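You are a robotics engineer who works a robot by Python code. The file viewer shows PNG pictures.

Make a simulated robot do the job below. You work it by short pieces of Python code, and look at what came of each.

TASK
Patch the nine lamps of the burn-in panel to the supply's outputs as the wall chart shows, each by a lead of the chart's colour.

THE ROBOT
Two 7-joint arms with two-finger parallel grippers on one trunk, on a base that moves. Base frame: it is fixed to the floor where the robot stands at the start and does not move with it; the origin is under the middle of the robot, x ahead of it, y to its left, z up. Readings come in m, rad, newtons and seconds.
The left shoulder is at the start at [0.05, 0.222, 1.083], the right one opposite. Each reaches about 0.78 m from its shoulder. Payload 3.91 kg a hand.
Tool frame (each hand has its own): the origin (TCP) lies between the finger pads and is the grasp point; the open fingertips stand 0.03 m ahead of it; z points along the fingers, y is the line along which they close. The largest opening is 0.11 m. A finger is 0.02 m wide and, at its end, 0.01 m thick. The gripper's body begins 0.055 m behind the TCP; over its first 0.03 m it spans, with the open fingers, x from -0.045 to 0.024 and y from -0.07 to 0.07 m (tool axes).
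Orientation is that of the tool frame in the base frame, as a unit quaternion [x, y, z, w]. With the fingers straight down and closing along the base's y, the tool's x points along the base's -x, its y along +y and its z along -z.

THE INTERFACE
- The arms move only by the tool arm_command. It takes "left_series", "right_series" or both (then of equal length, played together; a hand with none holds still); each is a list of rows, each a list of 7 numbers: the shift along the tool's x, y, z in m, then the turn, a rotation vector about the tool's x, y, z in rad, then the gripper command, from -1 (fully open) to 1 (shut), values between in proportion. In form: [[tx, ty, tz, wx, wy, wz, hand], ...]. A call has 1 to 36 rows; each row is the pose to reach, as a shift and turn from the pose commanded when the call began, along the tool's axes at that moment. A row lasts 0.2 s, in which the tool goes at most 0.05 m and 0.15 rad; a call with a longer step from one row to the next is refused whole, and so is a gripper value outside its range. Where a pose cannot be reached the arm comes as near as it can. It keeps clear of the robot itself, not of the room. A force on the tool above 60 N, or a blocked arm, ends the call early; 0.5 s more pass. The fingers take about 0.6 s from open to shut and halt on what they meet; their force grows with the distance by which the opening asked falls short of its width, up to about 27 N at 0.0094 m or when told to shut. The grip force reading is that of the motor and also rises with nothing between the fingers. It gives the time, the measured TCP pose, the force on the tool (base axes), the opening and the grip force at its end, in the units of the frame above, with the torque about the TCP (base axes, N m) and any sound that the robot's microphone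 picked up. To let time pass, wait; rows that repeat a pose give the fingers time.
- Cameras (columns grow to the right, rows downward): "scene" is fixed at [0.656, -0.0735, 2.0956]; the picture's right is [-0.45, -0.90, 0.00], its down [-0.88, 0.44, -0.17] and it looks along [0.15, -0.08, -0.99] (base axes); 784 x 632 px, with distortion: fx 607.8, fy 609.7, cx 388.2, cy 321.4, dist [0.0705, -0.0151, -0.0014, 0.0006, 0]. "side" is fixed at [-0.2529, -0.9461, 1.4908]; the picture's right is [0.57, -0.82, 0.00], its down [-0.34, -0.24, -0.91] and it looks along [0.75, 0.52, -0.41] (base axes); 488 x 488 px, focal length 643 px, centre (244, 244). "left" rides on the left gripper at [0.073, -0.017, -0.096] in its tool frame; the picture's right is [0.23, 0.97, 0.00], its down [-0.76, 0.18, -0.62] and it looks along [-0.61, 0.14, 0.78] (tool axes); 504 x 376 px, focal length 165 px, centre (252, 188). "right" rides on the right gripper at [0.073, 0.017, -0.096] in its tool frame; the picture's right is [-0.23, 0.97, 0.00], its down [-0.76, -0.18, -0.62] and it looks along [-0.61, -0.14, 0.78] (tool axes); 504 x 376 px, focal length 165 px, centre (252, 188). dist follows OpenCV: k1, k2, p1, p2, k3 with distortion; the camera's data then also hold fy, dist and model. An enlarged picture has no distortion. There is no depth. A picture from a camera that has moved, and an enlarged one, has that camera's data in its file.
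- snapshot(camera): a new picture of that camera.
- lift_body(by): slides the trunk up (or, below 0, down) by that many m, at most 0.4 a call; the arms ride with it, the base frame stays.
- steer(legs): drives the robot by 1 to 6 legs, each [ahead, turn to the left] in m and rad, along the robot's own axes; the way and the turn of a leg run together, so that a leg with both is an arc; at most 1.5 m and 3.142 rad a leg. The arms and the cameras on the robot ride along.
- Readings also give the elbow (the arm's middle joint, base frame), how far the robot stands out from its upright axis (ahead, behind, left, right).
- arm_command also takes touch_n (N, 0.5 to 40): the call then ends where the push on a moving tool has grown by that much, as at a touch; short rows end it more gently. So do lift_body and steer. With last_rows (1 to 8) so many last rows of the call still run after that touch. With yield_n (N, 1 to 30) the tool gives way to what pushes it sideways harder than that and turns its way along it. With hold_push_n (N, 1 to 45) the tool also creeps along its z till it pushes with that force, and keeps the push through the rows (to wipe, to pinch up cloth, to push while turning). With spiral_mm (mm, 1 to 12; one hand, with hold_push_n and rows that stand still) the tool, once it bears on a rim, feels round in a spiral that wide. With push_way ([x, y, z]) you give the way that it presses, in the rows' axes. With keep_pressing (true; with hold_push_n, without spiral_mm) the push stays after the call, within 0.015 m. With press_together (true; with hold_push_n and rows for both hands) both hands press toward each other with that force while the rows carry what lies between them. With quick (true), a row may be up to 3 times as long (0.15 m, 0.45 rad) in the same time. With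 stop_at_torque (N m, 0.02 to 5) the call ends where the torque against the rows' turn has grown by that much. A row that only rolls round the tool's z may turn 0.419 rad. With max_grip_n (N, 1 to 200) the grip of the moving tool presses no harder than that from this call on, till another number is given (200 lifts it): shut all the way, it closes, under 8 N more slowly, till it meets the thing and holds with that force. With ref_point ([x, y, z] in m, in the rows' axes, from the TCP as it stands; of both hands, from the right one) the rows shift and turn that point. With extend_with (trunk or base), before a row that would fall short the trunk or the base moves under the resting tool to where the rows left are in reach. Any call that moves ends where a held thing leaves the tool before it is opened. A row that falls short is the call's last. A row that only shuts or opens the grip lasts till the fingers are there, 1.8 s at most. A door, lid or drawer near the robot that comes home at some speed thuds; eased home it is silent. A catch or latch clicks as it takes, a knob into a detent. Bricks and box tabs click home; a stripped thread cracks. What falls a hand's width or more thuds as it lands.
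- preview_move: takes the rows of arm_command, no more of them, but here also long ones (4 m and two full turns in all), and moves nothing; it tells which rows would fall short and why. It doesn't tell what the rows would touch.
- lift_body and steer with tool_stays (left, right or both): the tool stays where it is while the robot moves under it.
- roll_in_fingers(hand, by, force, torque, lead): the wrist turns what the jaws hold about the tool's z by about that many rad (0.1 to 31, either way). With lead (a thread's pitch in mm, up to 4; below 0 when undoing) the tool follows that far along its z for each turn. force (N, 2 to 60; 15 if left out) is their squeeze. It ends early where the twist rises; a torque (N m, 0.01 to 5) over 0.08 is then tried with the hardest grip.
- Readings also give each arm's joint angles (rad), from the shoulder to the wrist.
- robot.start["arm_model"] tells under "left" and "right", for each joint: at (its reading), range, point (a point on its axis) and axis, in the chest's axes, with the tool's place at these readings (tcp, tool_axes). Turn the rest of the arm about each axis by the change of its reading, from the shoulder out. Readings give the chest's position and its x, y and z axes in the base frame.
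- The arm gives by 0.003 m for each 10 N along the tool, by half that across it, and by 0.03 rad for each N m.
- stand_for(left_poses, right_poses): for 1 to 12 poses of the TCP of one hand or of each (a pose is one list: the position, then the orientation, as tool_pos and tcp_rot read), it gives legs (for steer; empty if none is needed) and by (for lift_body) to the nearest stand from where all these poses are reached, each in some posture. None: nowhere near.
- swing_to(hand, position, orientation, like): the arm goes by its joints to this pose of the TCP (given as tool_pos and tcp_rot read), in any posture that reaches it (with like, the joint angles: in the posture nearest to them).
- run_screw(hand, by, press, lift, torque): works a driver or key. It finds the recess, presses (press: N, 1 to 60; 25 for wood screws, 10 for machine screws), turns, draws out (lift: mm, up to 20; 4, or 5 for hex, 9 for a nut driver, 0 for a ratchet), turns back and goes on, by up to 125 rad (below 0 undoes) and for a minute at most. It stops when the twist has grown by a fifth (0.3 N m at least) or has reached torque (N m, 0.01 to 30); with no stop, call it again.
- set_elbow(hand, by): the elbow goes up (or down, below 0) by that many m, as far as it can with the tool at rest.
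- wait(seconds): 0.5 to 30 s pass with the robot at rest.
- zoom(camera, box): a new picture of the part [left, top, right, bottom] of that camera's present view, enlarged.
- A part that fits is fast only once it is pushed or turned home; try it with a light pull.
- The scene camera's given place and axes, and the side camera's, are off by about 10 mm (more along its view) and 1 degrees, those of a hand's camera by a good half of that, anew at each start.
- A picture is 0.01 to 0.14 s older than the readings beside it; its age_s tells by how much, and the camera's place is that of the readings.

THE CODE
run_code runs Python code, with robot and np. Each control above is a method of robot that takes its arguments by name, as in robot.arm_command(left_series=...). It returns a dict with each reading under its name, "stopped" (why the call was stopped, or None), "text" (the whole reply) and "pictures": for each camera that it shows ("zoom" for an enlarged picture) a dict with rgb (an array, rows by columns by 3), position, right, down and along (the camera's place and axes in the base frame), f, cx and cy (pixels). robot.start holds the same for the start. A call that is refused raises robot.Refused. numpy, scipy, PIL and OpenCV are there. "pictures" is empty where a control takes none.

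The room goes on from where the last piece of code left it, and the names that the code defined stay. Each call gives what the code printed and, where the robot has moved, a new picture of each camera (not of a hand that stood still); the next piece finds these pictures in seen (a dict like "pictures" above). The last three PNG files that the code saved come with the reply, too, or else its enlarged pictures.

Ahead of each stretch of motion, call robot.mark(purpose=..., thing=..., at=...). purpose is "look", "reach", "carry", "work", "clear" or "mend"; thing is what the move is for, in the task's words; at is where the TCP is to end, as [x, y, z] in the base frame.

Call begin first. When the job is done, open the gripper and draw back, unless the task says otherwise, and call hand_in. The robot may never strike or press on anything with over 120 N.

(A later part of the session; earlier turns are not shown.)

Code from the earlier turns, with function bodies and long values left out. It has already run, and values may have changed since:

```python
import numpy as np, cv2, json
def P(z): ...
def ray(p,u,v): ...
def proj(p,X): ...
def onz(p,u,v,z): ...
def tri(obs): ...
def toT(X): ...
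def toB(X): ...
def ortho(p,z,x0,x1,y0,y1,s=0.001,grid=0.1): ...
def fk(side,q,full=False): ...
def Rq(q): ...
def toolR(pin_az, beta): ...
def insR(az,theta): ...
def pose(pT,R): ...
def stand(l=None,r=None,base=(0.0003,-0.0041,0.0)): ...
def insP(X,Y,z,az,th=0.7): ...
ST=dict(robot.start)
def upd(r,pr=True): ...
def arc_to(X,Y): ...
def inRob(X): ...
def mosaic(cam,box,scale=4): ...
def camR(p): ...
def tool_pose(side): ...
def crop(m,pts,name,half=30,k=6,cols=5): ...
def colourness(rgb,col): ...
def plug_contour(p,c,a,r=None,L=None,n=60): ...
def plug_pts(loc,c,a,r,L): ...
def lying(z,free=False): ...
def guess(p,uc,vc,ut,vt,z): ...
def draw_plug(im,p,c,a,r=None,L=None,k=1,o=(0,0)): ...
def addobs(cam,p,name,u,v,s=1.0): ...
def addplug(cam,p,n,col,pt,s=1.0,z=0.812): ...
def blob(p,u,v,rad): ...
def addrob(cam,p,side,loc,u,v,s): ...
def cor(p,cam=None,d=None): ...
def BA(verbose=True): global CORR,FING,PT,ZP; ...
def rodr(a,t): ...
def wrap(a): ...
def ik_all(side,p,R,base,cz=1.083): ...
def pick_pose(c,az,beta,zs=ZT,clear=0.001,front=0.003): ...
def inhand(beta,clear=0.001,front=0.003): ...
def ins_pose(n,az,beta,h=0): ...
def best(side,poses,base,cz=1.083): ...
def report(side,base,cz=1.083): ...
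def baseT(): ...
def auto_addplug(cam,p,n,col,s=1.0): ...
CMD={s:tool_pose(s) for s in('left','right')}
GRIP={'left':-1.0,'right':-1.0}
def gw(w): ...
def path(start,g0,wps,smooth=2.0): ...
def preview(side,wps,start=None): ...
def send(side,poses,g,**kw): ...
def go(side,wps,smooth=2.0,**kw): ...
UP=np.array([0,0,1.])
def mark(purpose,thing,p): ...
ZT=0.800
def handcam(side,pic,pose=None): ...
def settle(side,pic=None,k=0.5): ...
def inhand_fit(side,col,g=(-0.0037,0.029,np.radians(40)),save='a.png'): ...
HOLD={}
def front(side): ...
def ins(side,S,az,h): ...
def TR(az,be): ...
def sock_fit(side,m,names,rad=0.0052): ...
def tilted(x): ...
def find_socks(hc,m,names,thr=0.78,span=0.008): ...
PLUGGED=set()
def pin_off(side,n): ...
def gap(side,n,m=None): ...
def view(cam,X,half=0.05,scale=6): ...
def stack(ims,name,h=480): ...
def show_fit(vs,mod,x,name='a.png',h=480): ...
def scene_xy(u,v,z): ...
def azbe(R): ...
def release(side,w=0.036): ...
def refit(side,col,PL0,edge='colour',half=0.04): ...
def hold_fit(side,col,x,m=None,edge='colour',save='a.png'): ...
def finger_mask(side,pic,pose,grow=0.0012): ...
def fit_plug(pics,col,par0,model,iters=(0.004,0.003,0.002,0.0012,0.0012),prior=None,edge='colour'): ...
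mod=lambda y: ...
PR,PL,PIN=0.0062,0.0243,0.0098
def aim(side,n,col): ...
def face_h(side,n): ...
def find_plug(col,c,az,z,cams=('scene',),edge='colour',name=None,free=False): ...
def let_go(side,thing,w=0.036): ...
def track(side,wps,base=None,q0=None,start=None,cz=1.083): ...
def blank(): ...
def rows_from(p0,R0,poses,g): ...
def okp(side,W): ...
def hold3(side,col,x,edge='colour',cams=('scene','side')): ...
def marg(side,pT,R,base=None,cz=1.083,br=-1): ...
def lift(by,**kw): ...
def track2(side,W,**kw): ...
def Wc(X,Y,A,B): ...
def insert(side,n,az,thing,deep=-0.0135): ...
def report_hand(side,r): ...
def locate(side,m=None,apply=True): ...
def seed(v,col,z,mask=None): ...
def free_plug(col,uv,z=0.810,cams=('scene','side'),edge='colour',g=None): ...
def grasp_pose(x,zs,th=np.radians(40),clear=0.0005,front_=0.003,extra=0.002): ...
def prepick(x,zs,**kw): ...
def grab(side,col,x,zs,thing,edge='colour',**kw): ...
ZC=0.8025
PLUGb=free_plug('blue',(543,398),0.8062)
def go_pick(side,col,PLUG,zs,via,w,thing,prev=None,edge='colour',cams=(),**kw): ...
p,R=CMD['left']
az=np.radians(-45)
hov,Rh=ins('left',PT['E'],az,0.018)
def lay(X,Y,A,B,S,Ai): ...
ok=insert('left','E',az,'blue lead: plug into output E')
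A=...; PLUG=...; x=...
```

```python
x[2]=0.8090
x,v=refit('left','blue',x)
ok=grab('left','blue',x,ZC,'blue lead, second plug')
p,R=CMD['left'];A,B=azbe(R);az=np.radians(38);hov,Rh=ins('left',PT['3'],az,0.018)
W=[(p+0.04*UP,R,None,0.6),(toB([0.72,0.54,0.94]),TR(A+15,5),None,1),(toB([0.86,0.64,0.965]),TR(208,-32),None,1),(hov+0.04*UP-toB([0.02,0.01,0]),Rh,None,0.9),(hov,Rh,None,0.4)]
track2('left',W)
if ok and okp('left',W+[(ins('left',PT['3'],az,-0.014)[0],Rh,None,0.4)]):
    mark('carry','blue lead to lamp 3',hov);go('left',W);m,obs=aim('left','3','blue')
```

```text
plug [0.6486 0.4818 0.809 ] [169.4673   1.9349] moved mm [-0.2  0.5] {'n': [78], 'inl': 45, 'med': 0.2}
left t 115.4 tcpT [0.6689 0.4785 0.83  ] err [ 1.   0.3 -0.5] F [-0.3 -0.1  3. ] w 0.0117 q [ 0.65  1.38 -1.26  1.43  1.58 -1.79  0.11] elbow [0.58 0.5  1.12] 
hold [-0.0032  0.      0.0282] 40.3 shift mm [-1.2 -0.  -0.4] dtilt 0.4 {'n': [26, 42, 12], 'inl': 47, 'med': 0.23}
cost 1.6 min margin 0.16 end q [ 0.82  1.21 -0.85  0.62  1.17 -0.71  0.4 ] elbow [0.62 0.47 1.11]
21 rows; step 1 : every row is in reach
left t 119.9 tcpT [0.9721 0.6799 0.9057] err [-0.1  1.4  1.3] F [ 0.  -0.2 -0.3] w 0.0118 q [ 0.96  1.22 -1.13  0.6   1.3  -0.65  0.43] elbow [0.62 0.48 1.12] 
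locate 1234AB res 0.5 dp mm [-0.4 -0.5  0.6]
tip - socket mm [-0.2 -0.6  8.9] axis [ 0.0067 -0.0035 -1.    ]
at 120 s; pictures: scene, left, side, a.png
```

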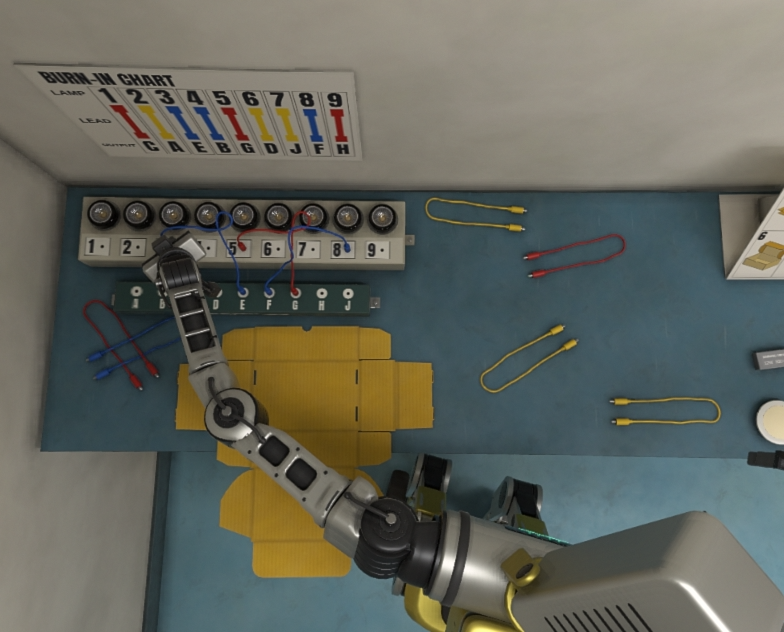

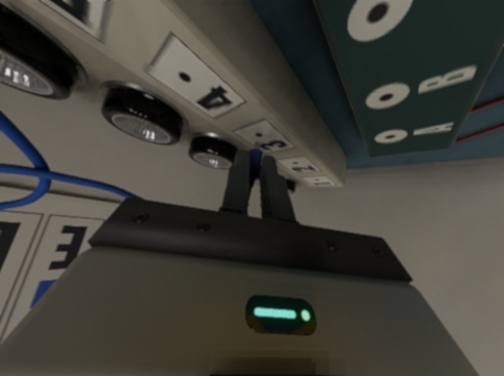

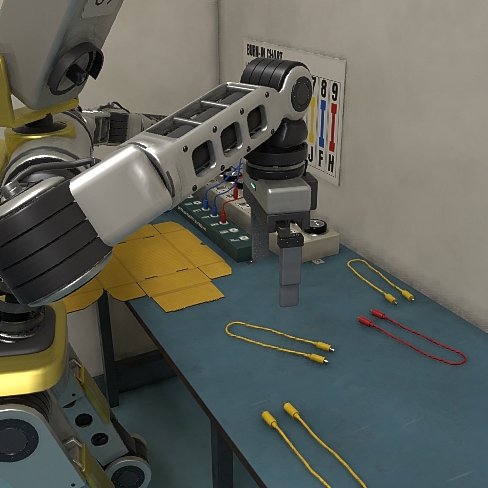

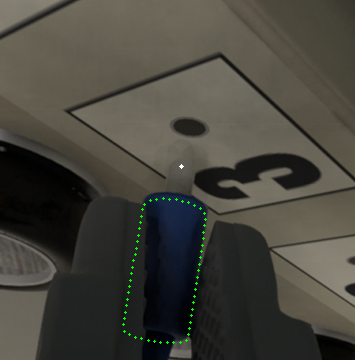

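```python
def slide(side,col,v):
    p,R=CMD[side];c,th=HOLD[side];a=front(side)[1];v['mask']=finger_mask(side,v,(p,R))
    mod=lambda y:(p+R@(c+a*y[0]+[0,y[1],0]),R@a,PR,PL)
    y,info=fit_plug([v],col,[0,0],mod,prior=[.004,.0007]);print('slide mm',np.round(y*1000,1),info)
    if info['inl']>20: HOLD[side]=(c+a*y[0],th)
    return mod,y
def aim(side,n,col):
    m,obs=locate(side);v=view(side,PT[n]+0.012*UP,0.035);mod,y=slide(side,col,v);pin_off(side,n)
    show_fit([v],mod,y,h=300);return m,obs
v=view('left',PT['3']+0.012*UP,0.035);slide('left','blue',v)
ok=insert('left','3',az,'blue lead: plug into lamp 3')
PLUG=free_plug('yellow',(571,344),0.8062);PLUGb=free_plug('yellow',(558,330),0.8062)
vs=[view('scene',toB([0.96,0.47,0.9]),0.16,4)]
stack([w['rgb'] for w in vs],'a.png',560)
```

```text
slide mm [1.2 0.1] {'n': [41], 'inl': 33, 'med': 0.12}
left t 121.5 tcpT [0.9732 0.6793 0.8928] err [1.  0.8 3.2] F [ 0.8 -0.9  8.6] w 0.0118 q [ 0.93  1.19 -1.12  0.55  1.31 -0.62  0.41] elbow [0.63 0.47 1.11] 
face at 5.4
left t 123.0 tcpT [0.9729 0.6806 0.8878] err [ 0.6  2.1 13.7] F [-7.5 -8.  23.4] w 0.0118 q [ 0.93  1.15 -1.1   0.49  1.33 -0.59  0.36] elbow [0.64 0.46 1.11] ['heard: snap']
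locate 24ABC res 0.6 dp mm [-1.  -2.6 -0.3]
face - socket mm [ 0.3 -0.1  0.4]
left t 123.8 tcpT [0.9731 0.6798 0.889 ] err [ 0.8  1.3 -1.2] F [ 1.1  0.5 -3.3] w 0.0118 q [ 0.94  1.17 -1.11  0.53  1.31 -0.63  0.39] elbow [0.63 0.47 1.11] 
locate 24ABC res 1.5 dp mm [-0.6 -1.4 -1. ]
face - socket mm [0.2 0.1 0.5]
HOLDS
plug [ 0.7872 -0.1555  0.8064] [-59.4967  -0.2719] {'n': [71, 68], 'inl': 123, 'med': 0.15}
plug [ 0.8192 -0.1288  0.8064] [-62.2644   0.1159] {'n': [71, 68], 'inl': 123, 'med': 0.15}
at 124 s; pictures: scene, left, side, a.png
```

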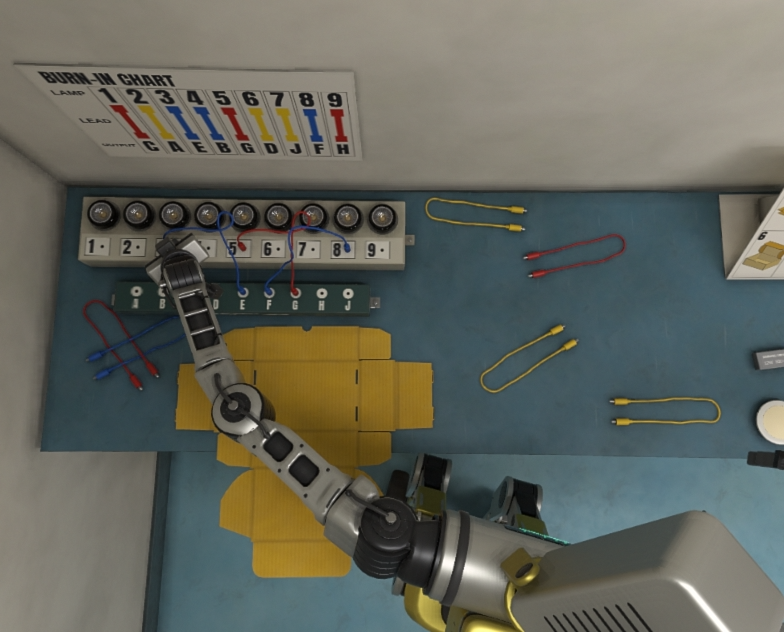

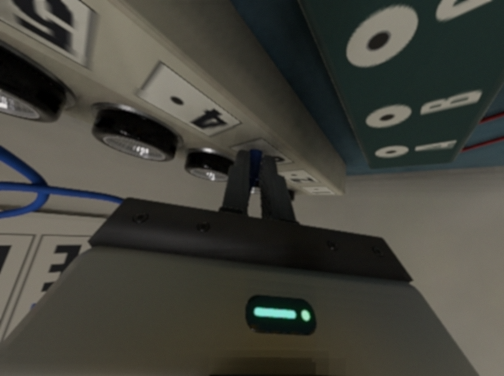

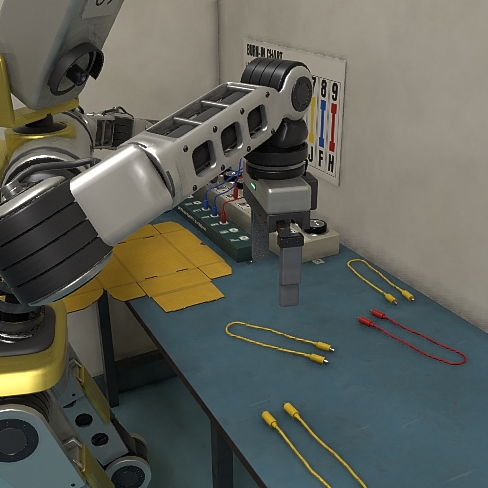

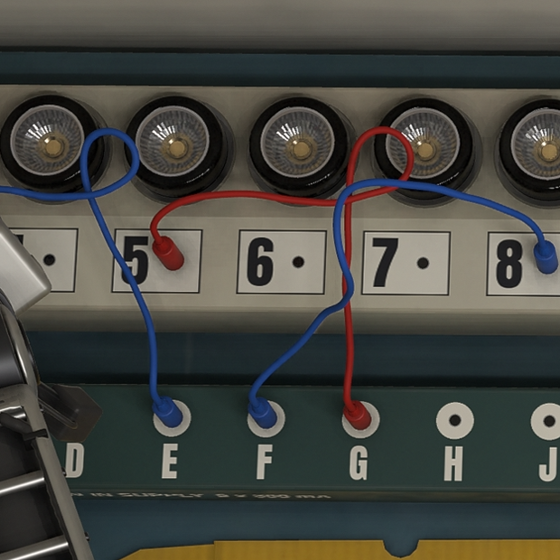

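```python
p,R=CMD['left'];blank()
for PLG in (PLUG,PLUGb):
  PLG[4]=0;PLG[2]=ZT+PR
  pre,Rk=prepick(PLG,ZT)
  for via in ([([0.80,0.45,1.0],TR(230,-25)),([0.80,0.12,0.97],TR(265,20))],[([0.80,0.48,1.0],TR(165,-30)),([0.78,0.24,0.99],TR(75,0)),([0.79,0.03,0.96],TR(-5,30))]):
    W=[(p-0.06*R[:,2]+0.01*UP,R,None,0.6)]+[(toB(a),b,None,1) for a,b in via]+[(pre+0.04*UP,Rk,None,1),(pre,Rk,None,0.5),(*grasp_pose(PLG,ZT),None,0.5)]
    track2('left',W);okp('left',W)
```

```text
cost 1018.7 min margin 0.02 end q [ 0.57  0.32 -1.14  1.69 -2.84  0.84  0.46] elbow [0.63 0.27 0.94]
26 rows; step 1 : every row is in reach
cost 3.8 min margin 0.14 end q [ 1.04  0.39 -1.72  1.69  0.24 -0.71 -2.04] elbow [0.72 0.26 1.04]
44 rows; step 2 : every row is in reach
cost 1017.7 min margin 0.19 end q [ 0.49  0.34 -0.93  1.65 -2.64  0.81  0.12] elbow [0.62 0.28 0.93]
26 rows; step 1 : every row is in reach
cost 3.8 min margin 0.13 end q [ 1.15  0.47 -1.82  1.65  0.31 -0.53 -2.06] elbow [0.73 0.28 1.07]
44 rows; step 2 : every row is in reach
at 124 s; pictures: scene, side
```

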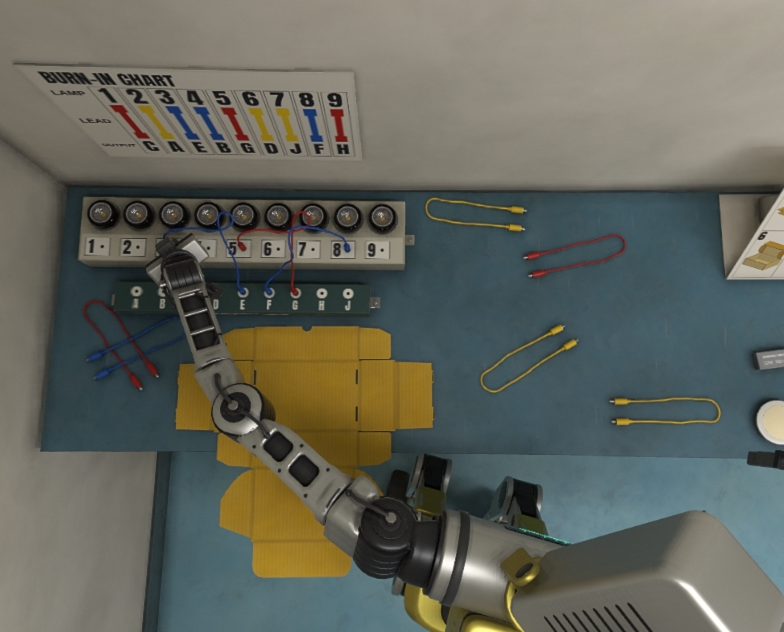

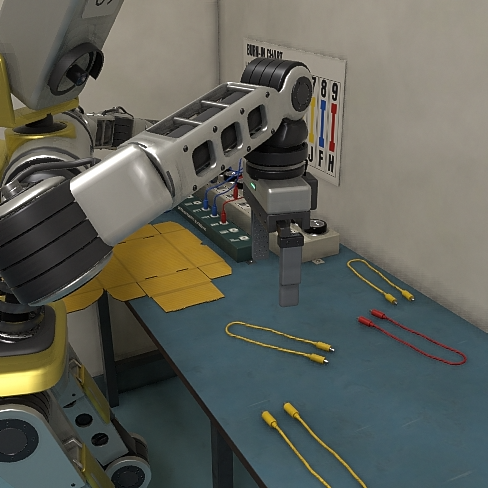

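```python
x=go_pick('left','yellow',PLUG,ZT,[([0.80,0.48,1.0],TR(165,-30)),([0.78,0.24,0.99],TR(75,0)),([0.79,0.03,0.96],TR(-5,30))],0.032,'yellow lead, first plug','blue lead at lamp 3')
```

```text
42 rows; step 2 : every row is in reach
left t 124.6 tcpT [0.973  0.68   0.8894] err [0.7 1.5 1. ] F [-0.1 -1.2 -0.4] w 0.03 q [ 0.94  1.17 -1.1   0.52  1.31 -0.63  0.38] elbow [0.63 0.47 1.11] 
left t 132.2 tcpT [ 0.7808 -0.0572  0.9236] err [ 0.   0.5 -0.5] F [-0.4  0.   0.6] w 0.032 q [ 1.17  0.53 -1.55  2.06  0.51 -1.29 -1.84] elbow [0.73 0.3  1.07] 
left t 133.7 tcpT [ 0.7727 -0.1307  0.852 ] err [-0.4  0.6 -1.9] F [ 0.6 -0.1  0.4] w 0.032 q [ 1.08  0.42 -1.69  1.77  0.32 -0.76 -2.1 ] elbow [0.72 0.28 1.04] 
plug [ 0.7857 -0.1552  0.8062] [-59.4776   0.    ] moved mm [-1.5  0.2] {'n': [71], 'inl': 67, 'med': 0.16}
at 134 s; pictures: scene, left, side, a.png
```

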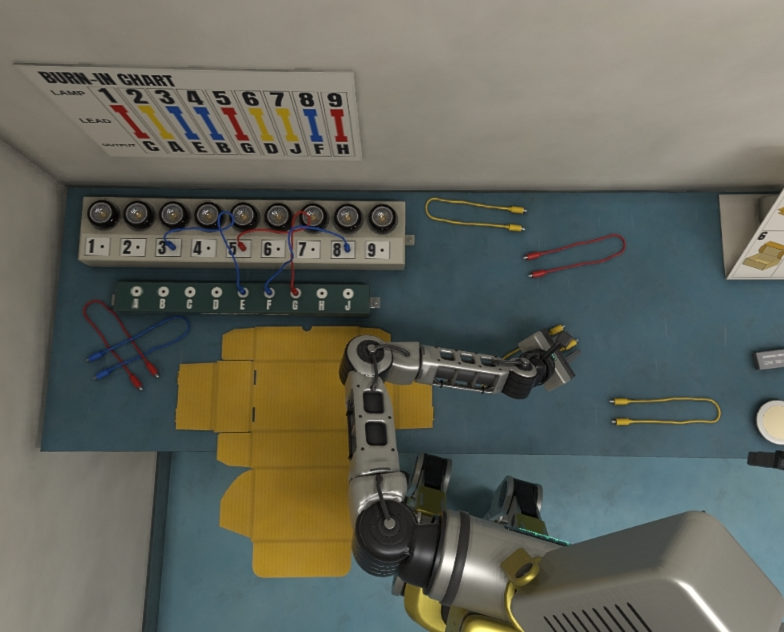

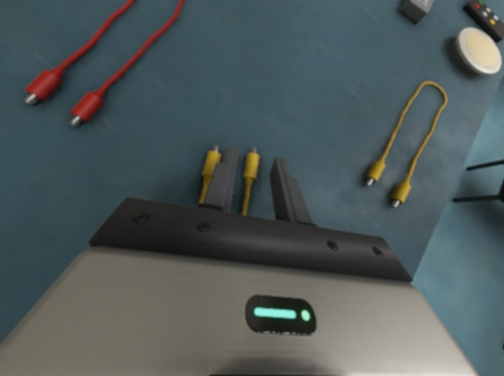

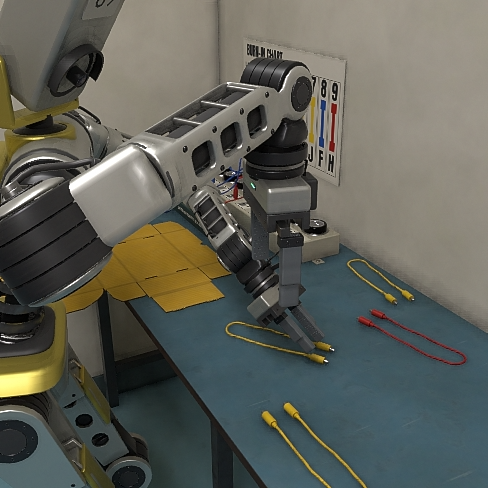

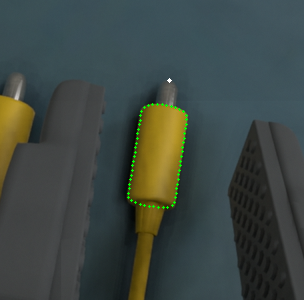

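```python
ok=grab('left','yellow',x,ZT,'yellow lead, first plug')
p,R=CMD['left'];A,B=azbe(R);az=np.radians(-28);hov,Rh=ins('left',PT['D'],az,0.018)
if ok:
  for X,Y,A2,B2 in [(0.58,0.54,100,-35),(0.60,0.54,100,-38),(0.62,0.53,105,-40)]:
    W1=[(p+0.04*UP,R,None,0.5),(toB([0.80,-0.06,0.99]),TR(-30,30),None,1),(toB([0.77,0.12,1.15]),TR(35,0),None,1),(toB([0.71,0.35,1.185]),TR(85,-28),None,1)]
    W2=lay(X,Y,A2,B2,0.60,152);W=W1+W2
    if okp('left',W+[(ins('left',PT['D'],az,-0.014)[0],Rh,None,0.4)]):
        mark('carry','yellow lead to output D',hov);go('left',W1+W2[:1],2.5);go('left',W2[1:],2.0);m,obs=aim('left','D','yellow');break
```

```text
left t 135.3 tcpT [ 0.7766 -0.1372  0.8287] err [1.1 0.6 1.3] F [ 0.5  0.  -0.4] w 0.0112 q [ 1.03  0.38 -1.69  1.68  0.26 -0.72 -2.08] elbow [0.71 0.27 1.03] 
hold [-0.0026  0.      0.0295] 41.7 shift mm [0.7 1.  0. ] dtilt 1.6 {'n': [39, 24, 29], 'inl': 72, 'med': 0.12}
48 rows; step 2 : left hand would fall short: row 23 (row 23: joint 5 at its end (1 is at the shoulder); short by 0.029 m and 0.0 rad; another posture of the arm reaches the last pose; with extend_with the robot looks for a place from which the rows are in reach)
47 rows; step 2 : every row is in reach
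left t 142.2 tcpT [0.5992 0.5419 1.1781] err [-0.8  1.9 -1.9] F [-0.1 -0.5 -1.1] w 0.0114 q [ 1.31  2.3  -1.07  1.48  2.42 -2.01 -1.61] elbow [0.35 0.51 1.23] 
left t 146.8 tcpT [0.8763 0.6101 0.8868] err [-0.2 -0.2 -3.6] F [-0.3  0.6 -0.3] w 0.0114 q [ 1.19  1.56 -1.84  0.87  2.88 -0.86 -1.53] elbow [0.55 0.52 1.16] 
locate D res 0.2 dp mm [-0.8 -0.3 -5.1]
slide mm [0.1 0.1] {'n': [39], 'inl': 34, 'med': 0.03}
tip - socket mm [-0.9 -0.3  2.9] axis [-0.0021 -0.0013 -1.    ]
at 147 s; pictures: scene, left, side, a.png
```

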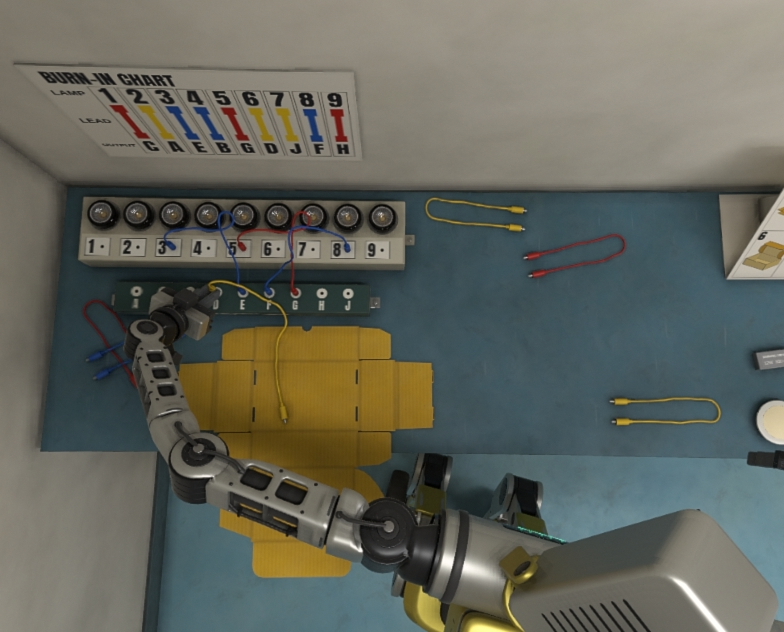

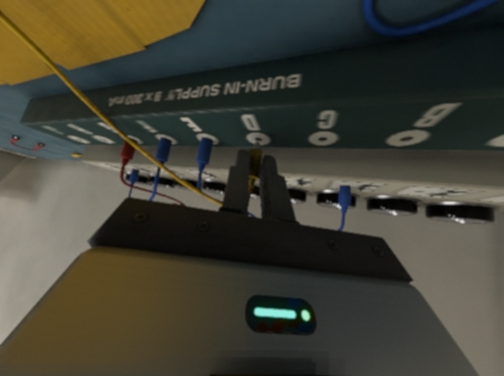

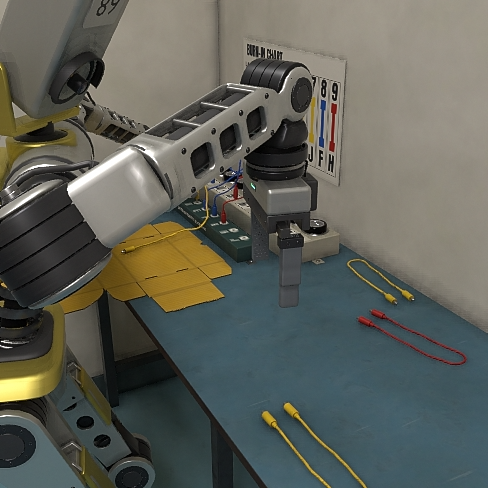

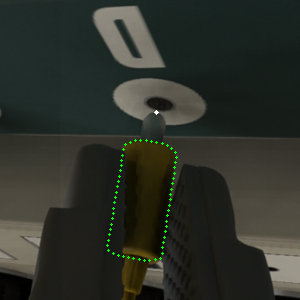

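```python
print(ST['chest position'],ST['left_joint angles'],ST['trunk travel left (down, up)'])
m,obs=aim('left','D','yellow')
print(robot.preview_move(left_series=rows_from(*CMD['left'],[ins('left',PT['D'],az,h) for h in (0.0115,0.0095,0.007,0.004,0.002,-0.003,-0.008,-0.0135)],1))['text'])
o,d=ik_all('left',*ins('left',PT['D'],az,0),baseT(),ST['chest position'][2]);Q,E,mg=o
k=(Q[:,5]<0)&(Q[:,2]<0.3)&(Q[:,4]>0);print(d);print(np.c_[Q[k],E[k][:,2],mg[k]].round(2))
```

```text
[0.3284, -0.1236, 1.1689] [1.189, 1.559, -1.841, 0.869, 2.878, -0.86, -1.531] [-0.422, 0.061]
locate 2BCD res 0.3 dp mm [-0.5  0.4  0.2]
slide mm [0. 0.] {'n': [39], 'inl': 34, 'med': 0.04}
tip - socket mm [-1.5  0.   3.2] axis [-0.0023 -0.0023 -1.    ]
every row is in reach
0.5533796896220664
[[-0.21  1.23  0.28  0.82  1.99 -1.07 -1.27  1.07  0.87]
 [-0.24  1.26  0.22  0.82  2.08 -1.04 -1.29  1.08  0.78]
 [-0.26  1.3   0.16  0.82  2.17 -1.01 -1.31  1.09  0.69]
 [-0.28  1.33  0.1   0.82  2.26 -0.98 -1.34  1.1   0.6 ]
 [-0.29  1.37  0.03  0.82  2.36 -0.96 -1.37  1.11  0.5 ]
 [-0.29  1.4  -0.05  0.82  2.46 -0.93 -1.4   1.11  0.4 ]
 [-0.26  1.43 -0.15  0.82  2.56 -0.91 -1.43  1.12  0.3 ]
 [-0.2   1.47 -0.3   0.82  2.66 -0.9  -1.47  1.13  0.2 ]
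 [-0.04  1.5  -0.54  0.82  2.77 -0.88 -1.51  1.14  0.09]]
at 147 s; pictures: scene, side, a.png
```

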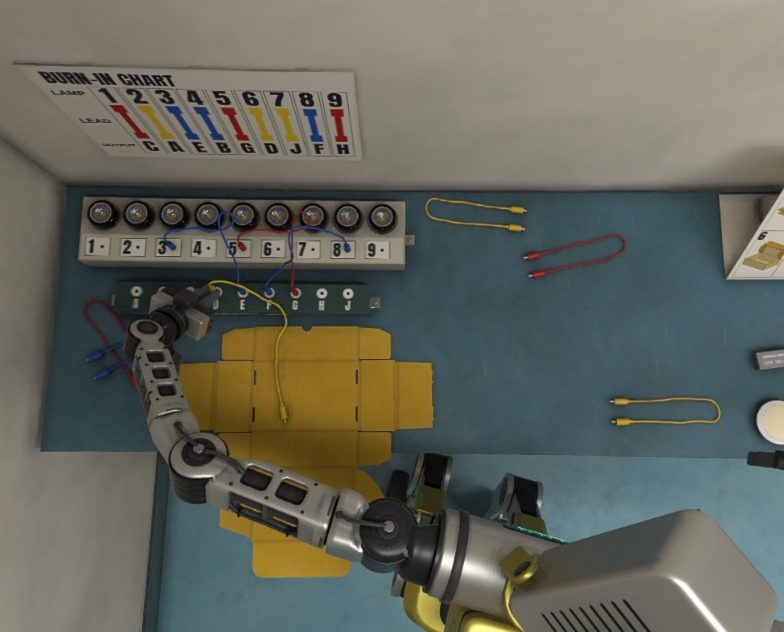

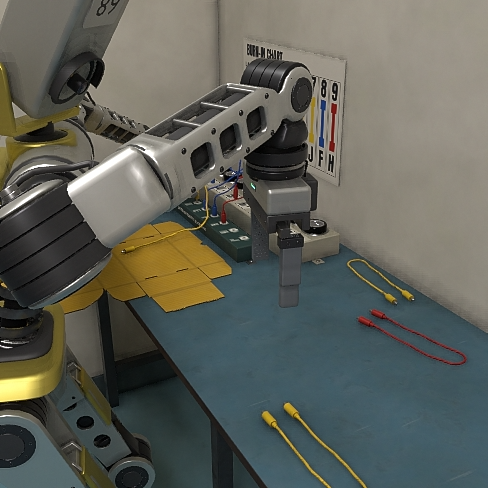

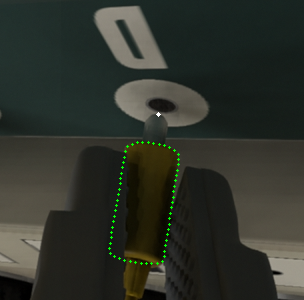

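```python
def insert(side,n,az,thing,deep=-0.0135):
    mark('work',thing,ins(side,PT[n],az,0)[0]);PLUGGED.add(n)
    h0=(CMD[side][0]+CMD[side][1]@front(side)[0]-PT[n])[2]
    r=send(side,[ins(side,PT[n],az,h) for h in (min(h0,0.0140),0.0115,0.0095,0.007,0.004,0.002)],1.0,touch_n=13)
    h=face_h(side,n);print('face at',round(h*1000,1))
    if r.get('stopped') or h>0.0082: print('NOT ENTERED');PLUGGED.discard(n);return False
    r=send(side,[ins(side,PT[n],az,h) for h in np.linspace(-0.001,deep,6)],1.0,touch_n=24)
    snap='snap' in r['text'];d0=gap(side,n)
    if not snap or r.get('stopped'): print('CHECK: snap',snap);return False
    return pull(side,n,az,d0)
def pull(side,n,az,d0):
    r=send(side,[ins(side,PT[n],az,h) for h in (-0.005,d0[2]+0.001,d0[2]+0.0022)],1.0)
    d=gap(side,n);ok=d[2]-d0[2]<0.0007 and ST[side+'_ft_force'][2]<-1.0;print('HOLDS' if ok else 'CHECK pull');return ok
ok=insert('left','D',az,'yellow lead: plug into output D')
vs=[view(k,toB(scene_xy(284,414,0.81)),0.04) for k in('scene','side')]
stack([w['rgb'] for w in vs],'a.png',400)
im=vs[0]['rgb'];h_=im.shape[0];print(im[h_//2-3:h_//2+3,h_//2-3:h_//2+3].mean((0,1)),im[10:30,10:30].mean((0,1)))
```

```text
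left t 148.4 tcpT [0.8772 0.611  0.8788] err [0.6 0.7 4.3] F [-0.9 -0.6  5.4] w 0.0115 q [ 0.69  1.53 -1.34  0.83  2.88 -0.87 -1.55] elbow [0.55 0.52 1.15] 
face at 6.3
left t 149.8 tcpT [0.8771 0.61   0.8734] err [ 0.5 -0.3 14.4] F [-4.7 -3.3 19.6] w 0.0114 q [ 0.49  1.5  -1.14  0.79  2.9  -0.88 -1.58] elbow [0.56 0.52 1.14] ['heard: snap']
locate BC res 0.4 dp mm [-1.6  1.2 -1.1]
face - socket mm [-0.6  0.5  0.2]
left t 150.6 tcpT [0.8773 0.6114 0.873 ] err [ 0.7  1.1 -2. ] F [-1.6 -1.8 -4. ] w 0.0114 q [ 0.5   1.52 -1.14  0.82  2.85 -0.87 -1.54] elbow [0.56 0.52 1.15] 
locate 2BC res 0.3 dp mm [-0.6 -0.5 -0.1]
face - socket mm [-0.2  0.4  0.2]
HOLDS
[148.6944 119.3333  25.1389] [135.47  104.4    33.265]
at 151 s; pictures: scene, left, side, a.png
```

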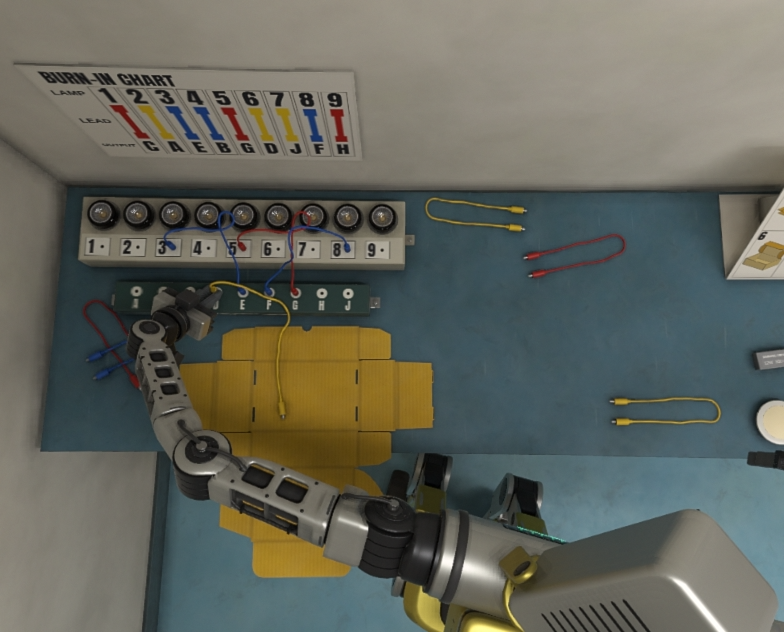

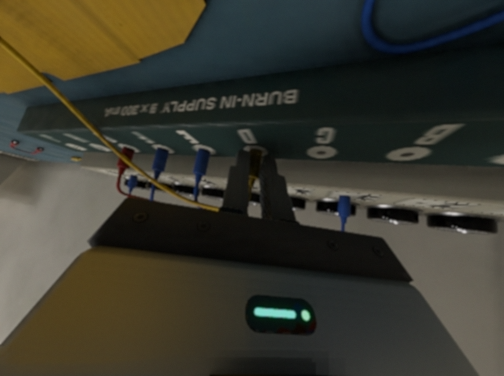

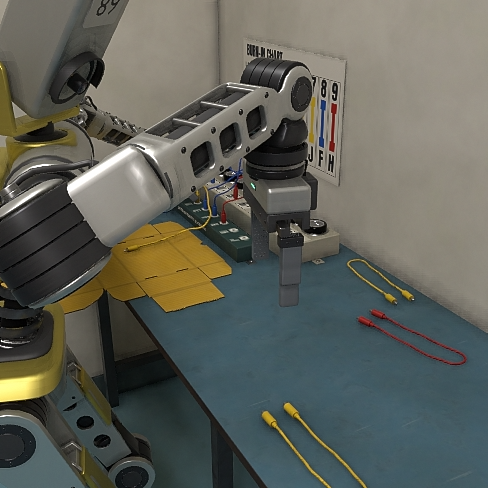

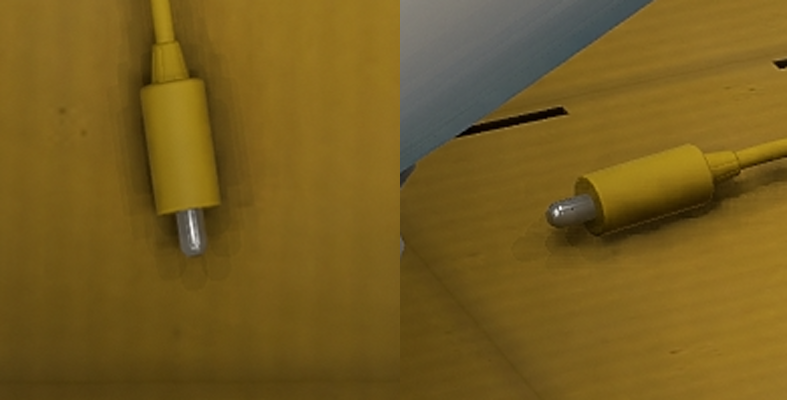

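```python
k=vs[0]['rgb'].shape[0]/400;g=guess(vs[0],180*k,145*k,194*k,256*k,0.8088)
PLUG=find_plug('yellow',g[:2],g[2],0.8088,('scene',),'luma','b.png');print(g)
A=np.degrees(PLUG[3])%360
x=go_pick('left','yellow',PLUG,ZC,[([0.73,0.54,0.95],TR((152+A)/2,0))],0.034,'yellow lead, second plug','yellow lead at output D',edge='luma')
```

```text
plug [0.6516 0.4601 0.8088] [-170.2023    0.    ] {'n': [79], 'inl': 67, 'med': 0.13}
[np.float64(0.6515224746388882), np.float64(0.45988637176792796), np.float64(-2.9862334786360227)]
19 rows; step 1 : every row is in reach
left t 151.4 tcpT [0.8778 0.6115 0.8754] err [1.2 1.2 2.2] F [-0.   0.4 -0.3] w 0.0295 q [ 0.5   1.52 -1.14  0.81  2.86 -0.88 -1.55] elbow [0.56 0.52 1.14] 
left t 157.6 tcpT [0.6802 0.4671 0.8578] err [1.1 2.2 1.4] F [-0.1  0.   1. ] w 0.0337 q [-1.16  1.92  0.21  1.34  2.25 -1.56  0.13] elbow [0.63 0.48 1.19] 
plug [0.6499 0.4613 0.8088] [-170.1896    0.    ] moved mm [-1.7  1.2] {'n': [69], 'inl': 51, 'med': 0.14}
at 158 s; pictures: scene, left, side, b.png, a.png
```

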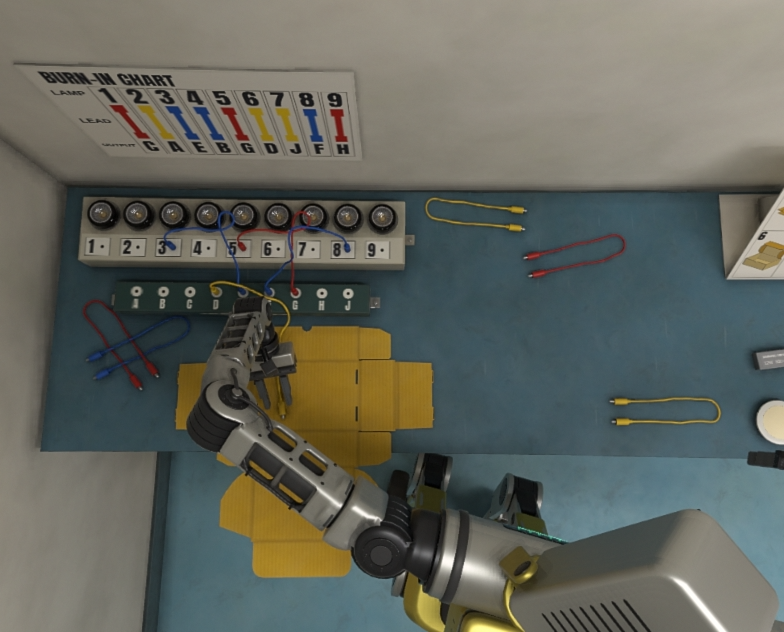

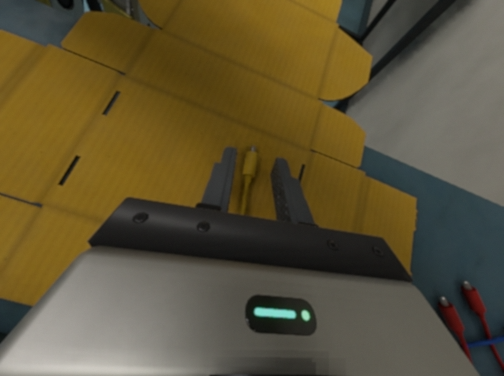

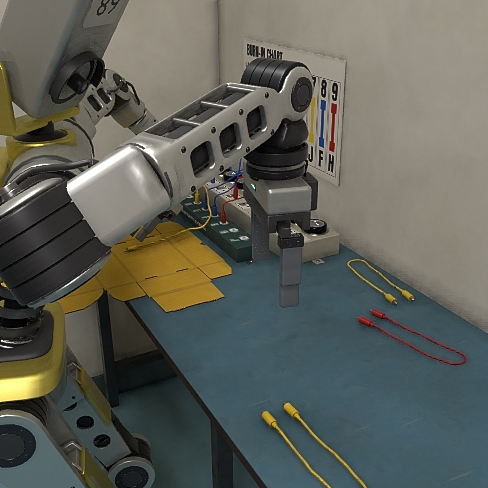

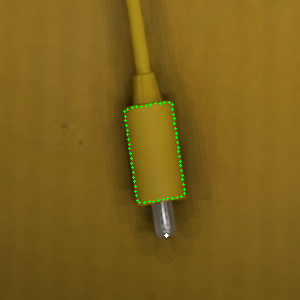

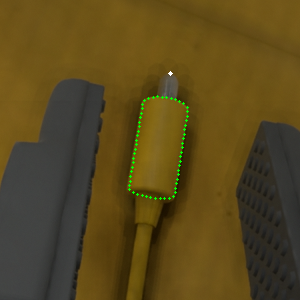

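```python
ok=grab('left','yellow',x,ZC,'yellow lead, second plug',edge='luma',clear=0.0008)
p,R=CMD['left'];A,B=azbe(R);az=np.radians(-15);hov,Rh=ins('left',PT['6'],az,0.018)
W=[(p+0.04*UP,R,None,0.6),(toB([0.72,0.49,0.95]),TR(A-10,5),None,1),(toB([0.84,0.505,1.01]),TR(167,-35),None,1),(hov-0.07*Rh[:,2]+0.02*UP,Rh,None,0.7),(hov,Rh,None,0.35)]
track2('left',W);okp('left',W+[(ins('left',PT['6'],az,-0.014)[0],Rh,None,0.4)])
```

```text
left t 158.4 tcpT [0.6732 0.4684 0.8452] err [ 3.3  3.7 15. ] F [-1.   0.7 -0.4] w 0.0337 q [-1.15  2.12 -0.09  1.35  2.54 -1.38 -0.03] elbow [0.67 0.44 1.21] ['left hand out of reach, approached as far as the arm can: row 2 (row 2: joint 1 at its end (1 is at the shoulder); short by 0.009 m and 0.017 rad)']
hold [-0.0073  0.      0.0381] 40.4 shift mm [ 1.8  0.2 -3.2] dtilt 0.2 {'n': [59, 8, 13], 'inl': 74, 'med': 0.11}
cost 1.7 min margin 0.02 end q [-0.73  1.79  0.1   1.36  2.36 -0.33 -0.6 ] elbow [0.59 0.5  1.2 ]
24 rows; step 1 : every row is in reach
at 158 s; pictures: scene, left, side, a.png
```

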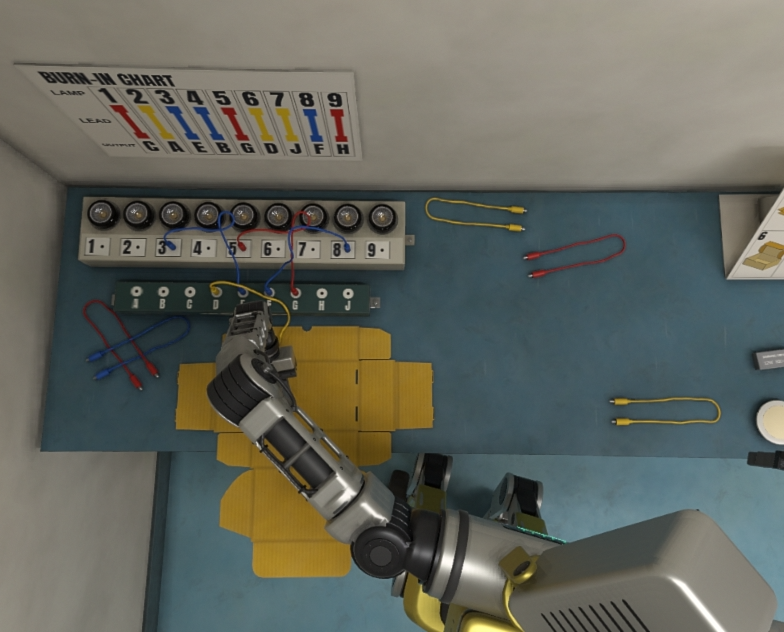

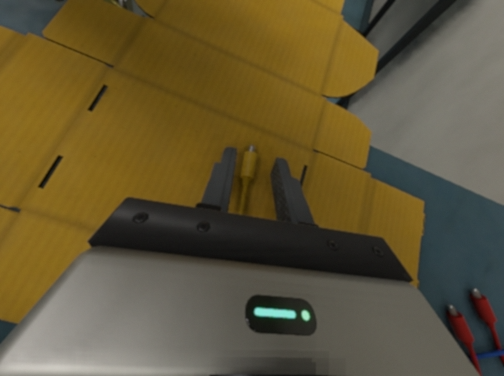

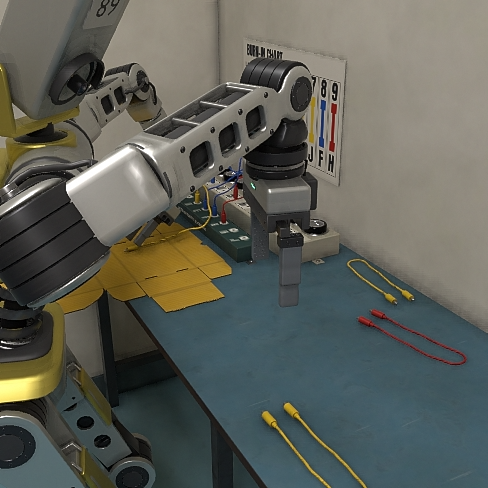

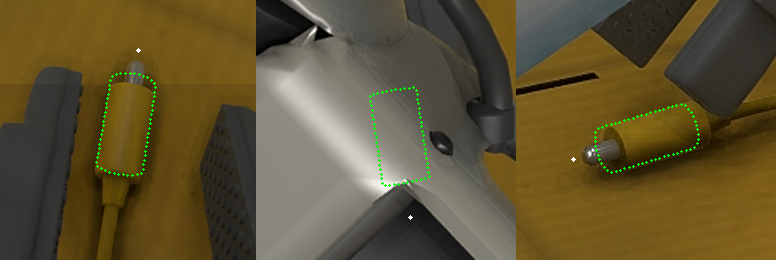

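```python
def send(side,poses,g,**kw):
    r=robot.arm_command(**{side+'_series':rows_from(*CMD[side],poses,g)},**kw);upd(r,False)
    short='out of reach' in r['text']
    if short and not r.get('stopped'): r['stopped']='short'
    if r.get('stopped') or any(k in kw for k in('hold_push_n','yield_n')):
        CMD[side]=tool_pose(side);GRIP[side]=1.0 if ST[side+'_gripper_force']>15 else float(np.clip(gw(ST[side+'_grip_width']),-1,1))
    else: CMD[side]=(np.array(poses[-1][0]),poses[-1][1]);GRIP[side]=float(g[-1] if np.ndim(g) else g)
    report_hand(side,r);return r
CMD['left']=tool_pose('left');GRIP['left']=gw(0.034)
mark('mend','yellow lead, second plug',CMD['left'][0])
lift(-0.085,tool_stays='left');CMD['left']=tool_pose('left');print(ST['left_joint angles'])
x,v=refit('left','yellow',x,'luma');show_fit([v],tilted,x,h=300)
pk,Rk=grasp_pose(x,ZC,clear=0.0008)
W=[(pk,Rk,None,0.3),(pk+0.04*UP,Rk,None,0.6)]+W[1:]
track2('left',W);okp('left',W+[(ins('left',PT['6'],az,-0.014)[0],Rh,None,0.4)])
```

```text
t 160.3 stopped None baseT [0.3512 0.0348] -15.3 chest z 1.0863
left err mm [ 0.2 -0.4  0.5]
right err mm [0.1 0.1 0.3]
[-0.735, 2.18, -0.361, 1.504, 2.524, -1.485, -0.005]
plug [0.6499 0.4612 0.8088] [-170.6624    0.    ] moved mm [ 0.  -0.1] {'n': [70], 'inl': 65, 'med': 0.19}
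cost 1.0 min margin 0.36 end q [ 0.74  1.6  -0.87  1.43  1.76 -0.75 -0.23] elbow [0.55 0.52 1.09]
25 rows; step 1 : every row is in reach
at 160 s; pictures: scene, right, side, a.png
```

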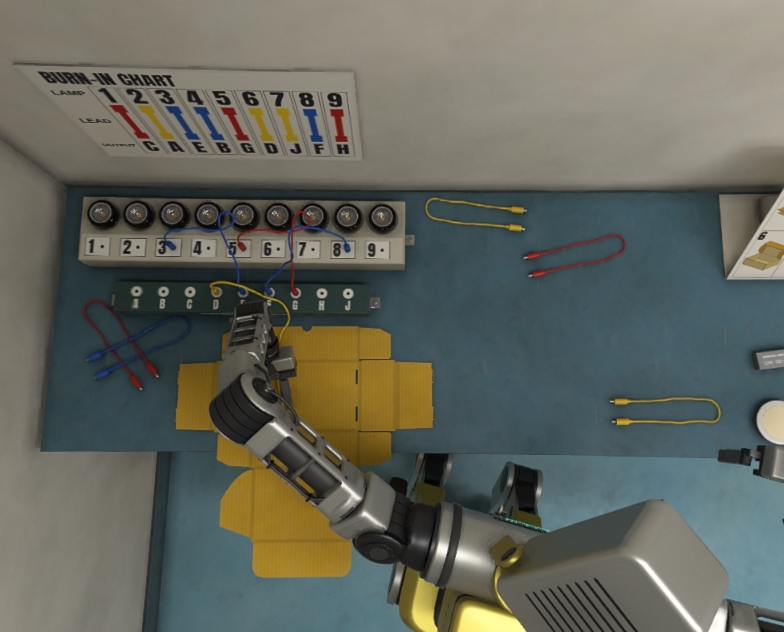

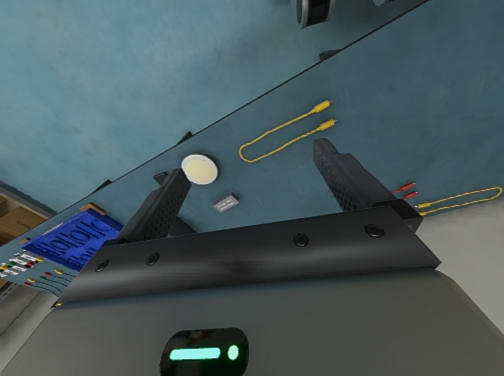

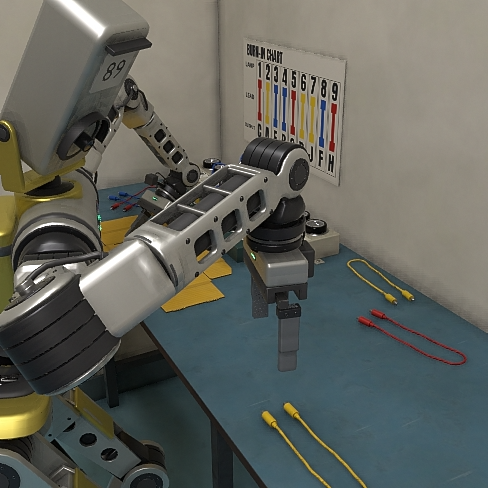

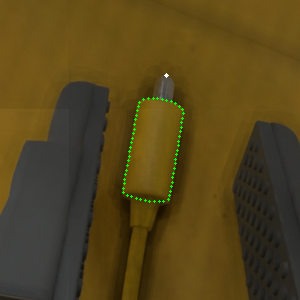

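```python
def grab(side,col,x,zs,thing,edge='colour',**kw):
    pk,Rk=grasp_pose(x,zs,**kw);mark('reach',thing,pk)
    poses,g=path(CMD[side],GRIP[side],[(pk+0.006*UP,Rk,None,0.4),(pk,Rk,None,0.12)],1.0)
    r=send(side,poses+[poses[-1]],list(g)+[1.0])
    if r.get('stopped'): return False
    return hold3(side,col,x,edge)
ok=grab('left','yellow',x,ZC,'yellow lead, second plug',edge='luma',clear=0.0008)
p,R=CMD['left'];A,B=azbe(R);az=np.radians(-15);hov,Rh=ins('left',PT['6'],az,0.018)
W=[(p+0.04*UP,R,None,0.6),(toB([0.72,0.49,0.95]),TR(A-10,5),None,1),(toB([0.84,0.505,1.01]),TR(167,-35),None,1),(hov-0.07*Rh[:,2]+0.02*UP,Rh,None,0.7),(hov,Rh,None,0.35)]
if ok and okp('left',W):
    mark('carry','yellow lead to lamp 6',hov);go('left',W);m,obs=aim('left','6','yellow')
    vs=view('scene',toB([0.96,0.47,0.9]),0.16,4);stack([vs['rgb'],m['rgb'][:,500:1600]],'b.png',500)
```

```text
left t 161.7 tcpT [0.6712 0.4631 0.8324] err [ 1.3 -1.4  2.2] F [-0.8  0.   0.1] w 0.0116 q [-0.77  2.13 -0.29  1.5   2.47 -1.49  0.04] elbow [0.64 0.46 1.18] 
hold [-0.0036  0.      0.0311] 40.0 shift mm [0.6 0.  0.3] dtilt 0.0 {'n': [18, 1, 1], 'inl': 18, 'med': 0.06}
23 rows; step 1 : every row is in reach
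left t 166.8 tcpT [0.966  0.4747 0.9063] err [ 1.6 -0.5 -0.1] F [-0.7  0.7  0.1] w 0.0116 q [ 0.2   1.48 -0.2   1.4   1.61 -0.87 -0.2 ] elbow [0.56 0.52 1.05] 
locate 479 res 0.3 dp mm [-0.5 -1.  -0.4]
slide mm [-0.2  0.2] {'n': [40], 'inl': 37, 'med': 0.06}
tip - socket mm [-0.3 -1.1  8.1] axis [ 0.0049 -0.0013 -1.    ]
at 167 s; pictures: scene, left, side, a.png, b.png
```

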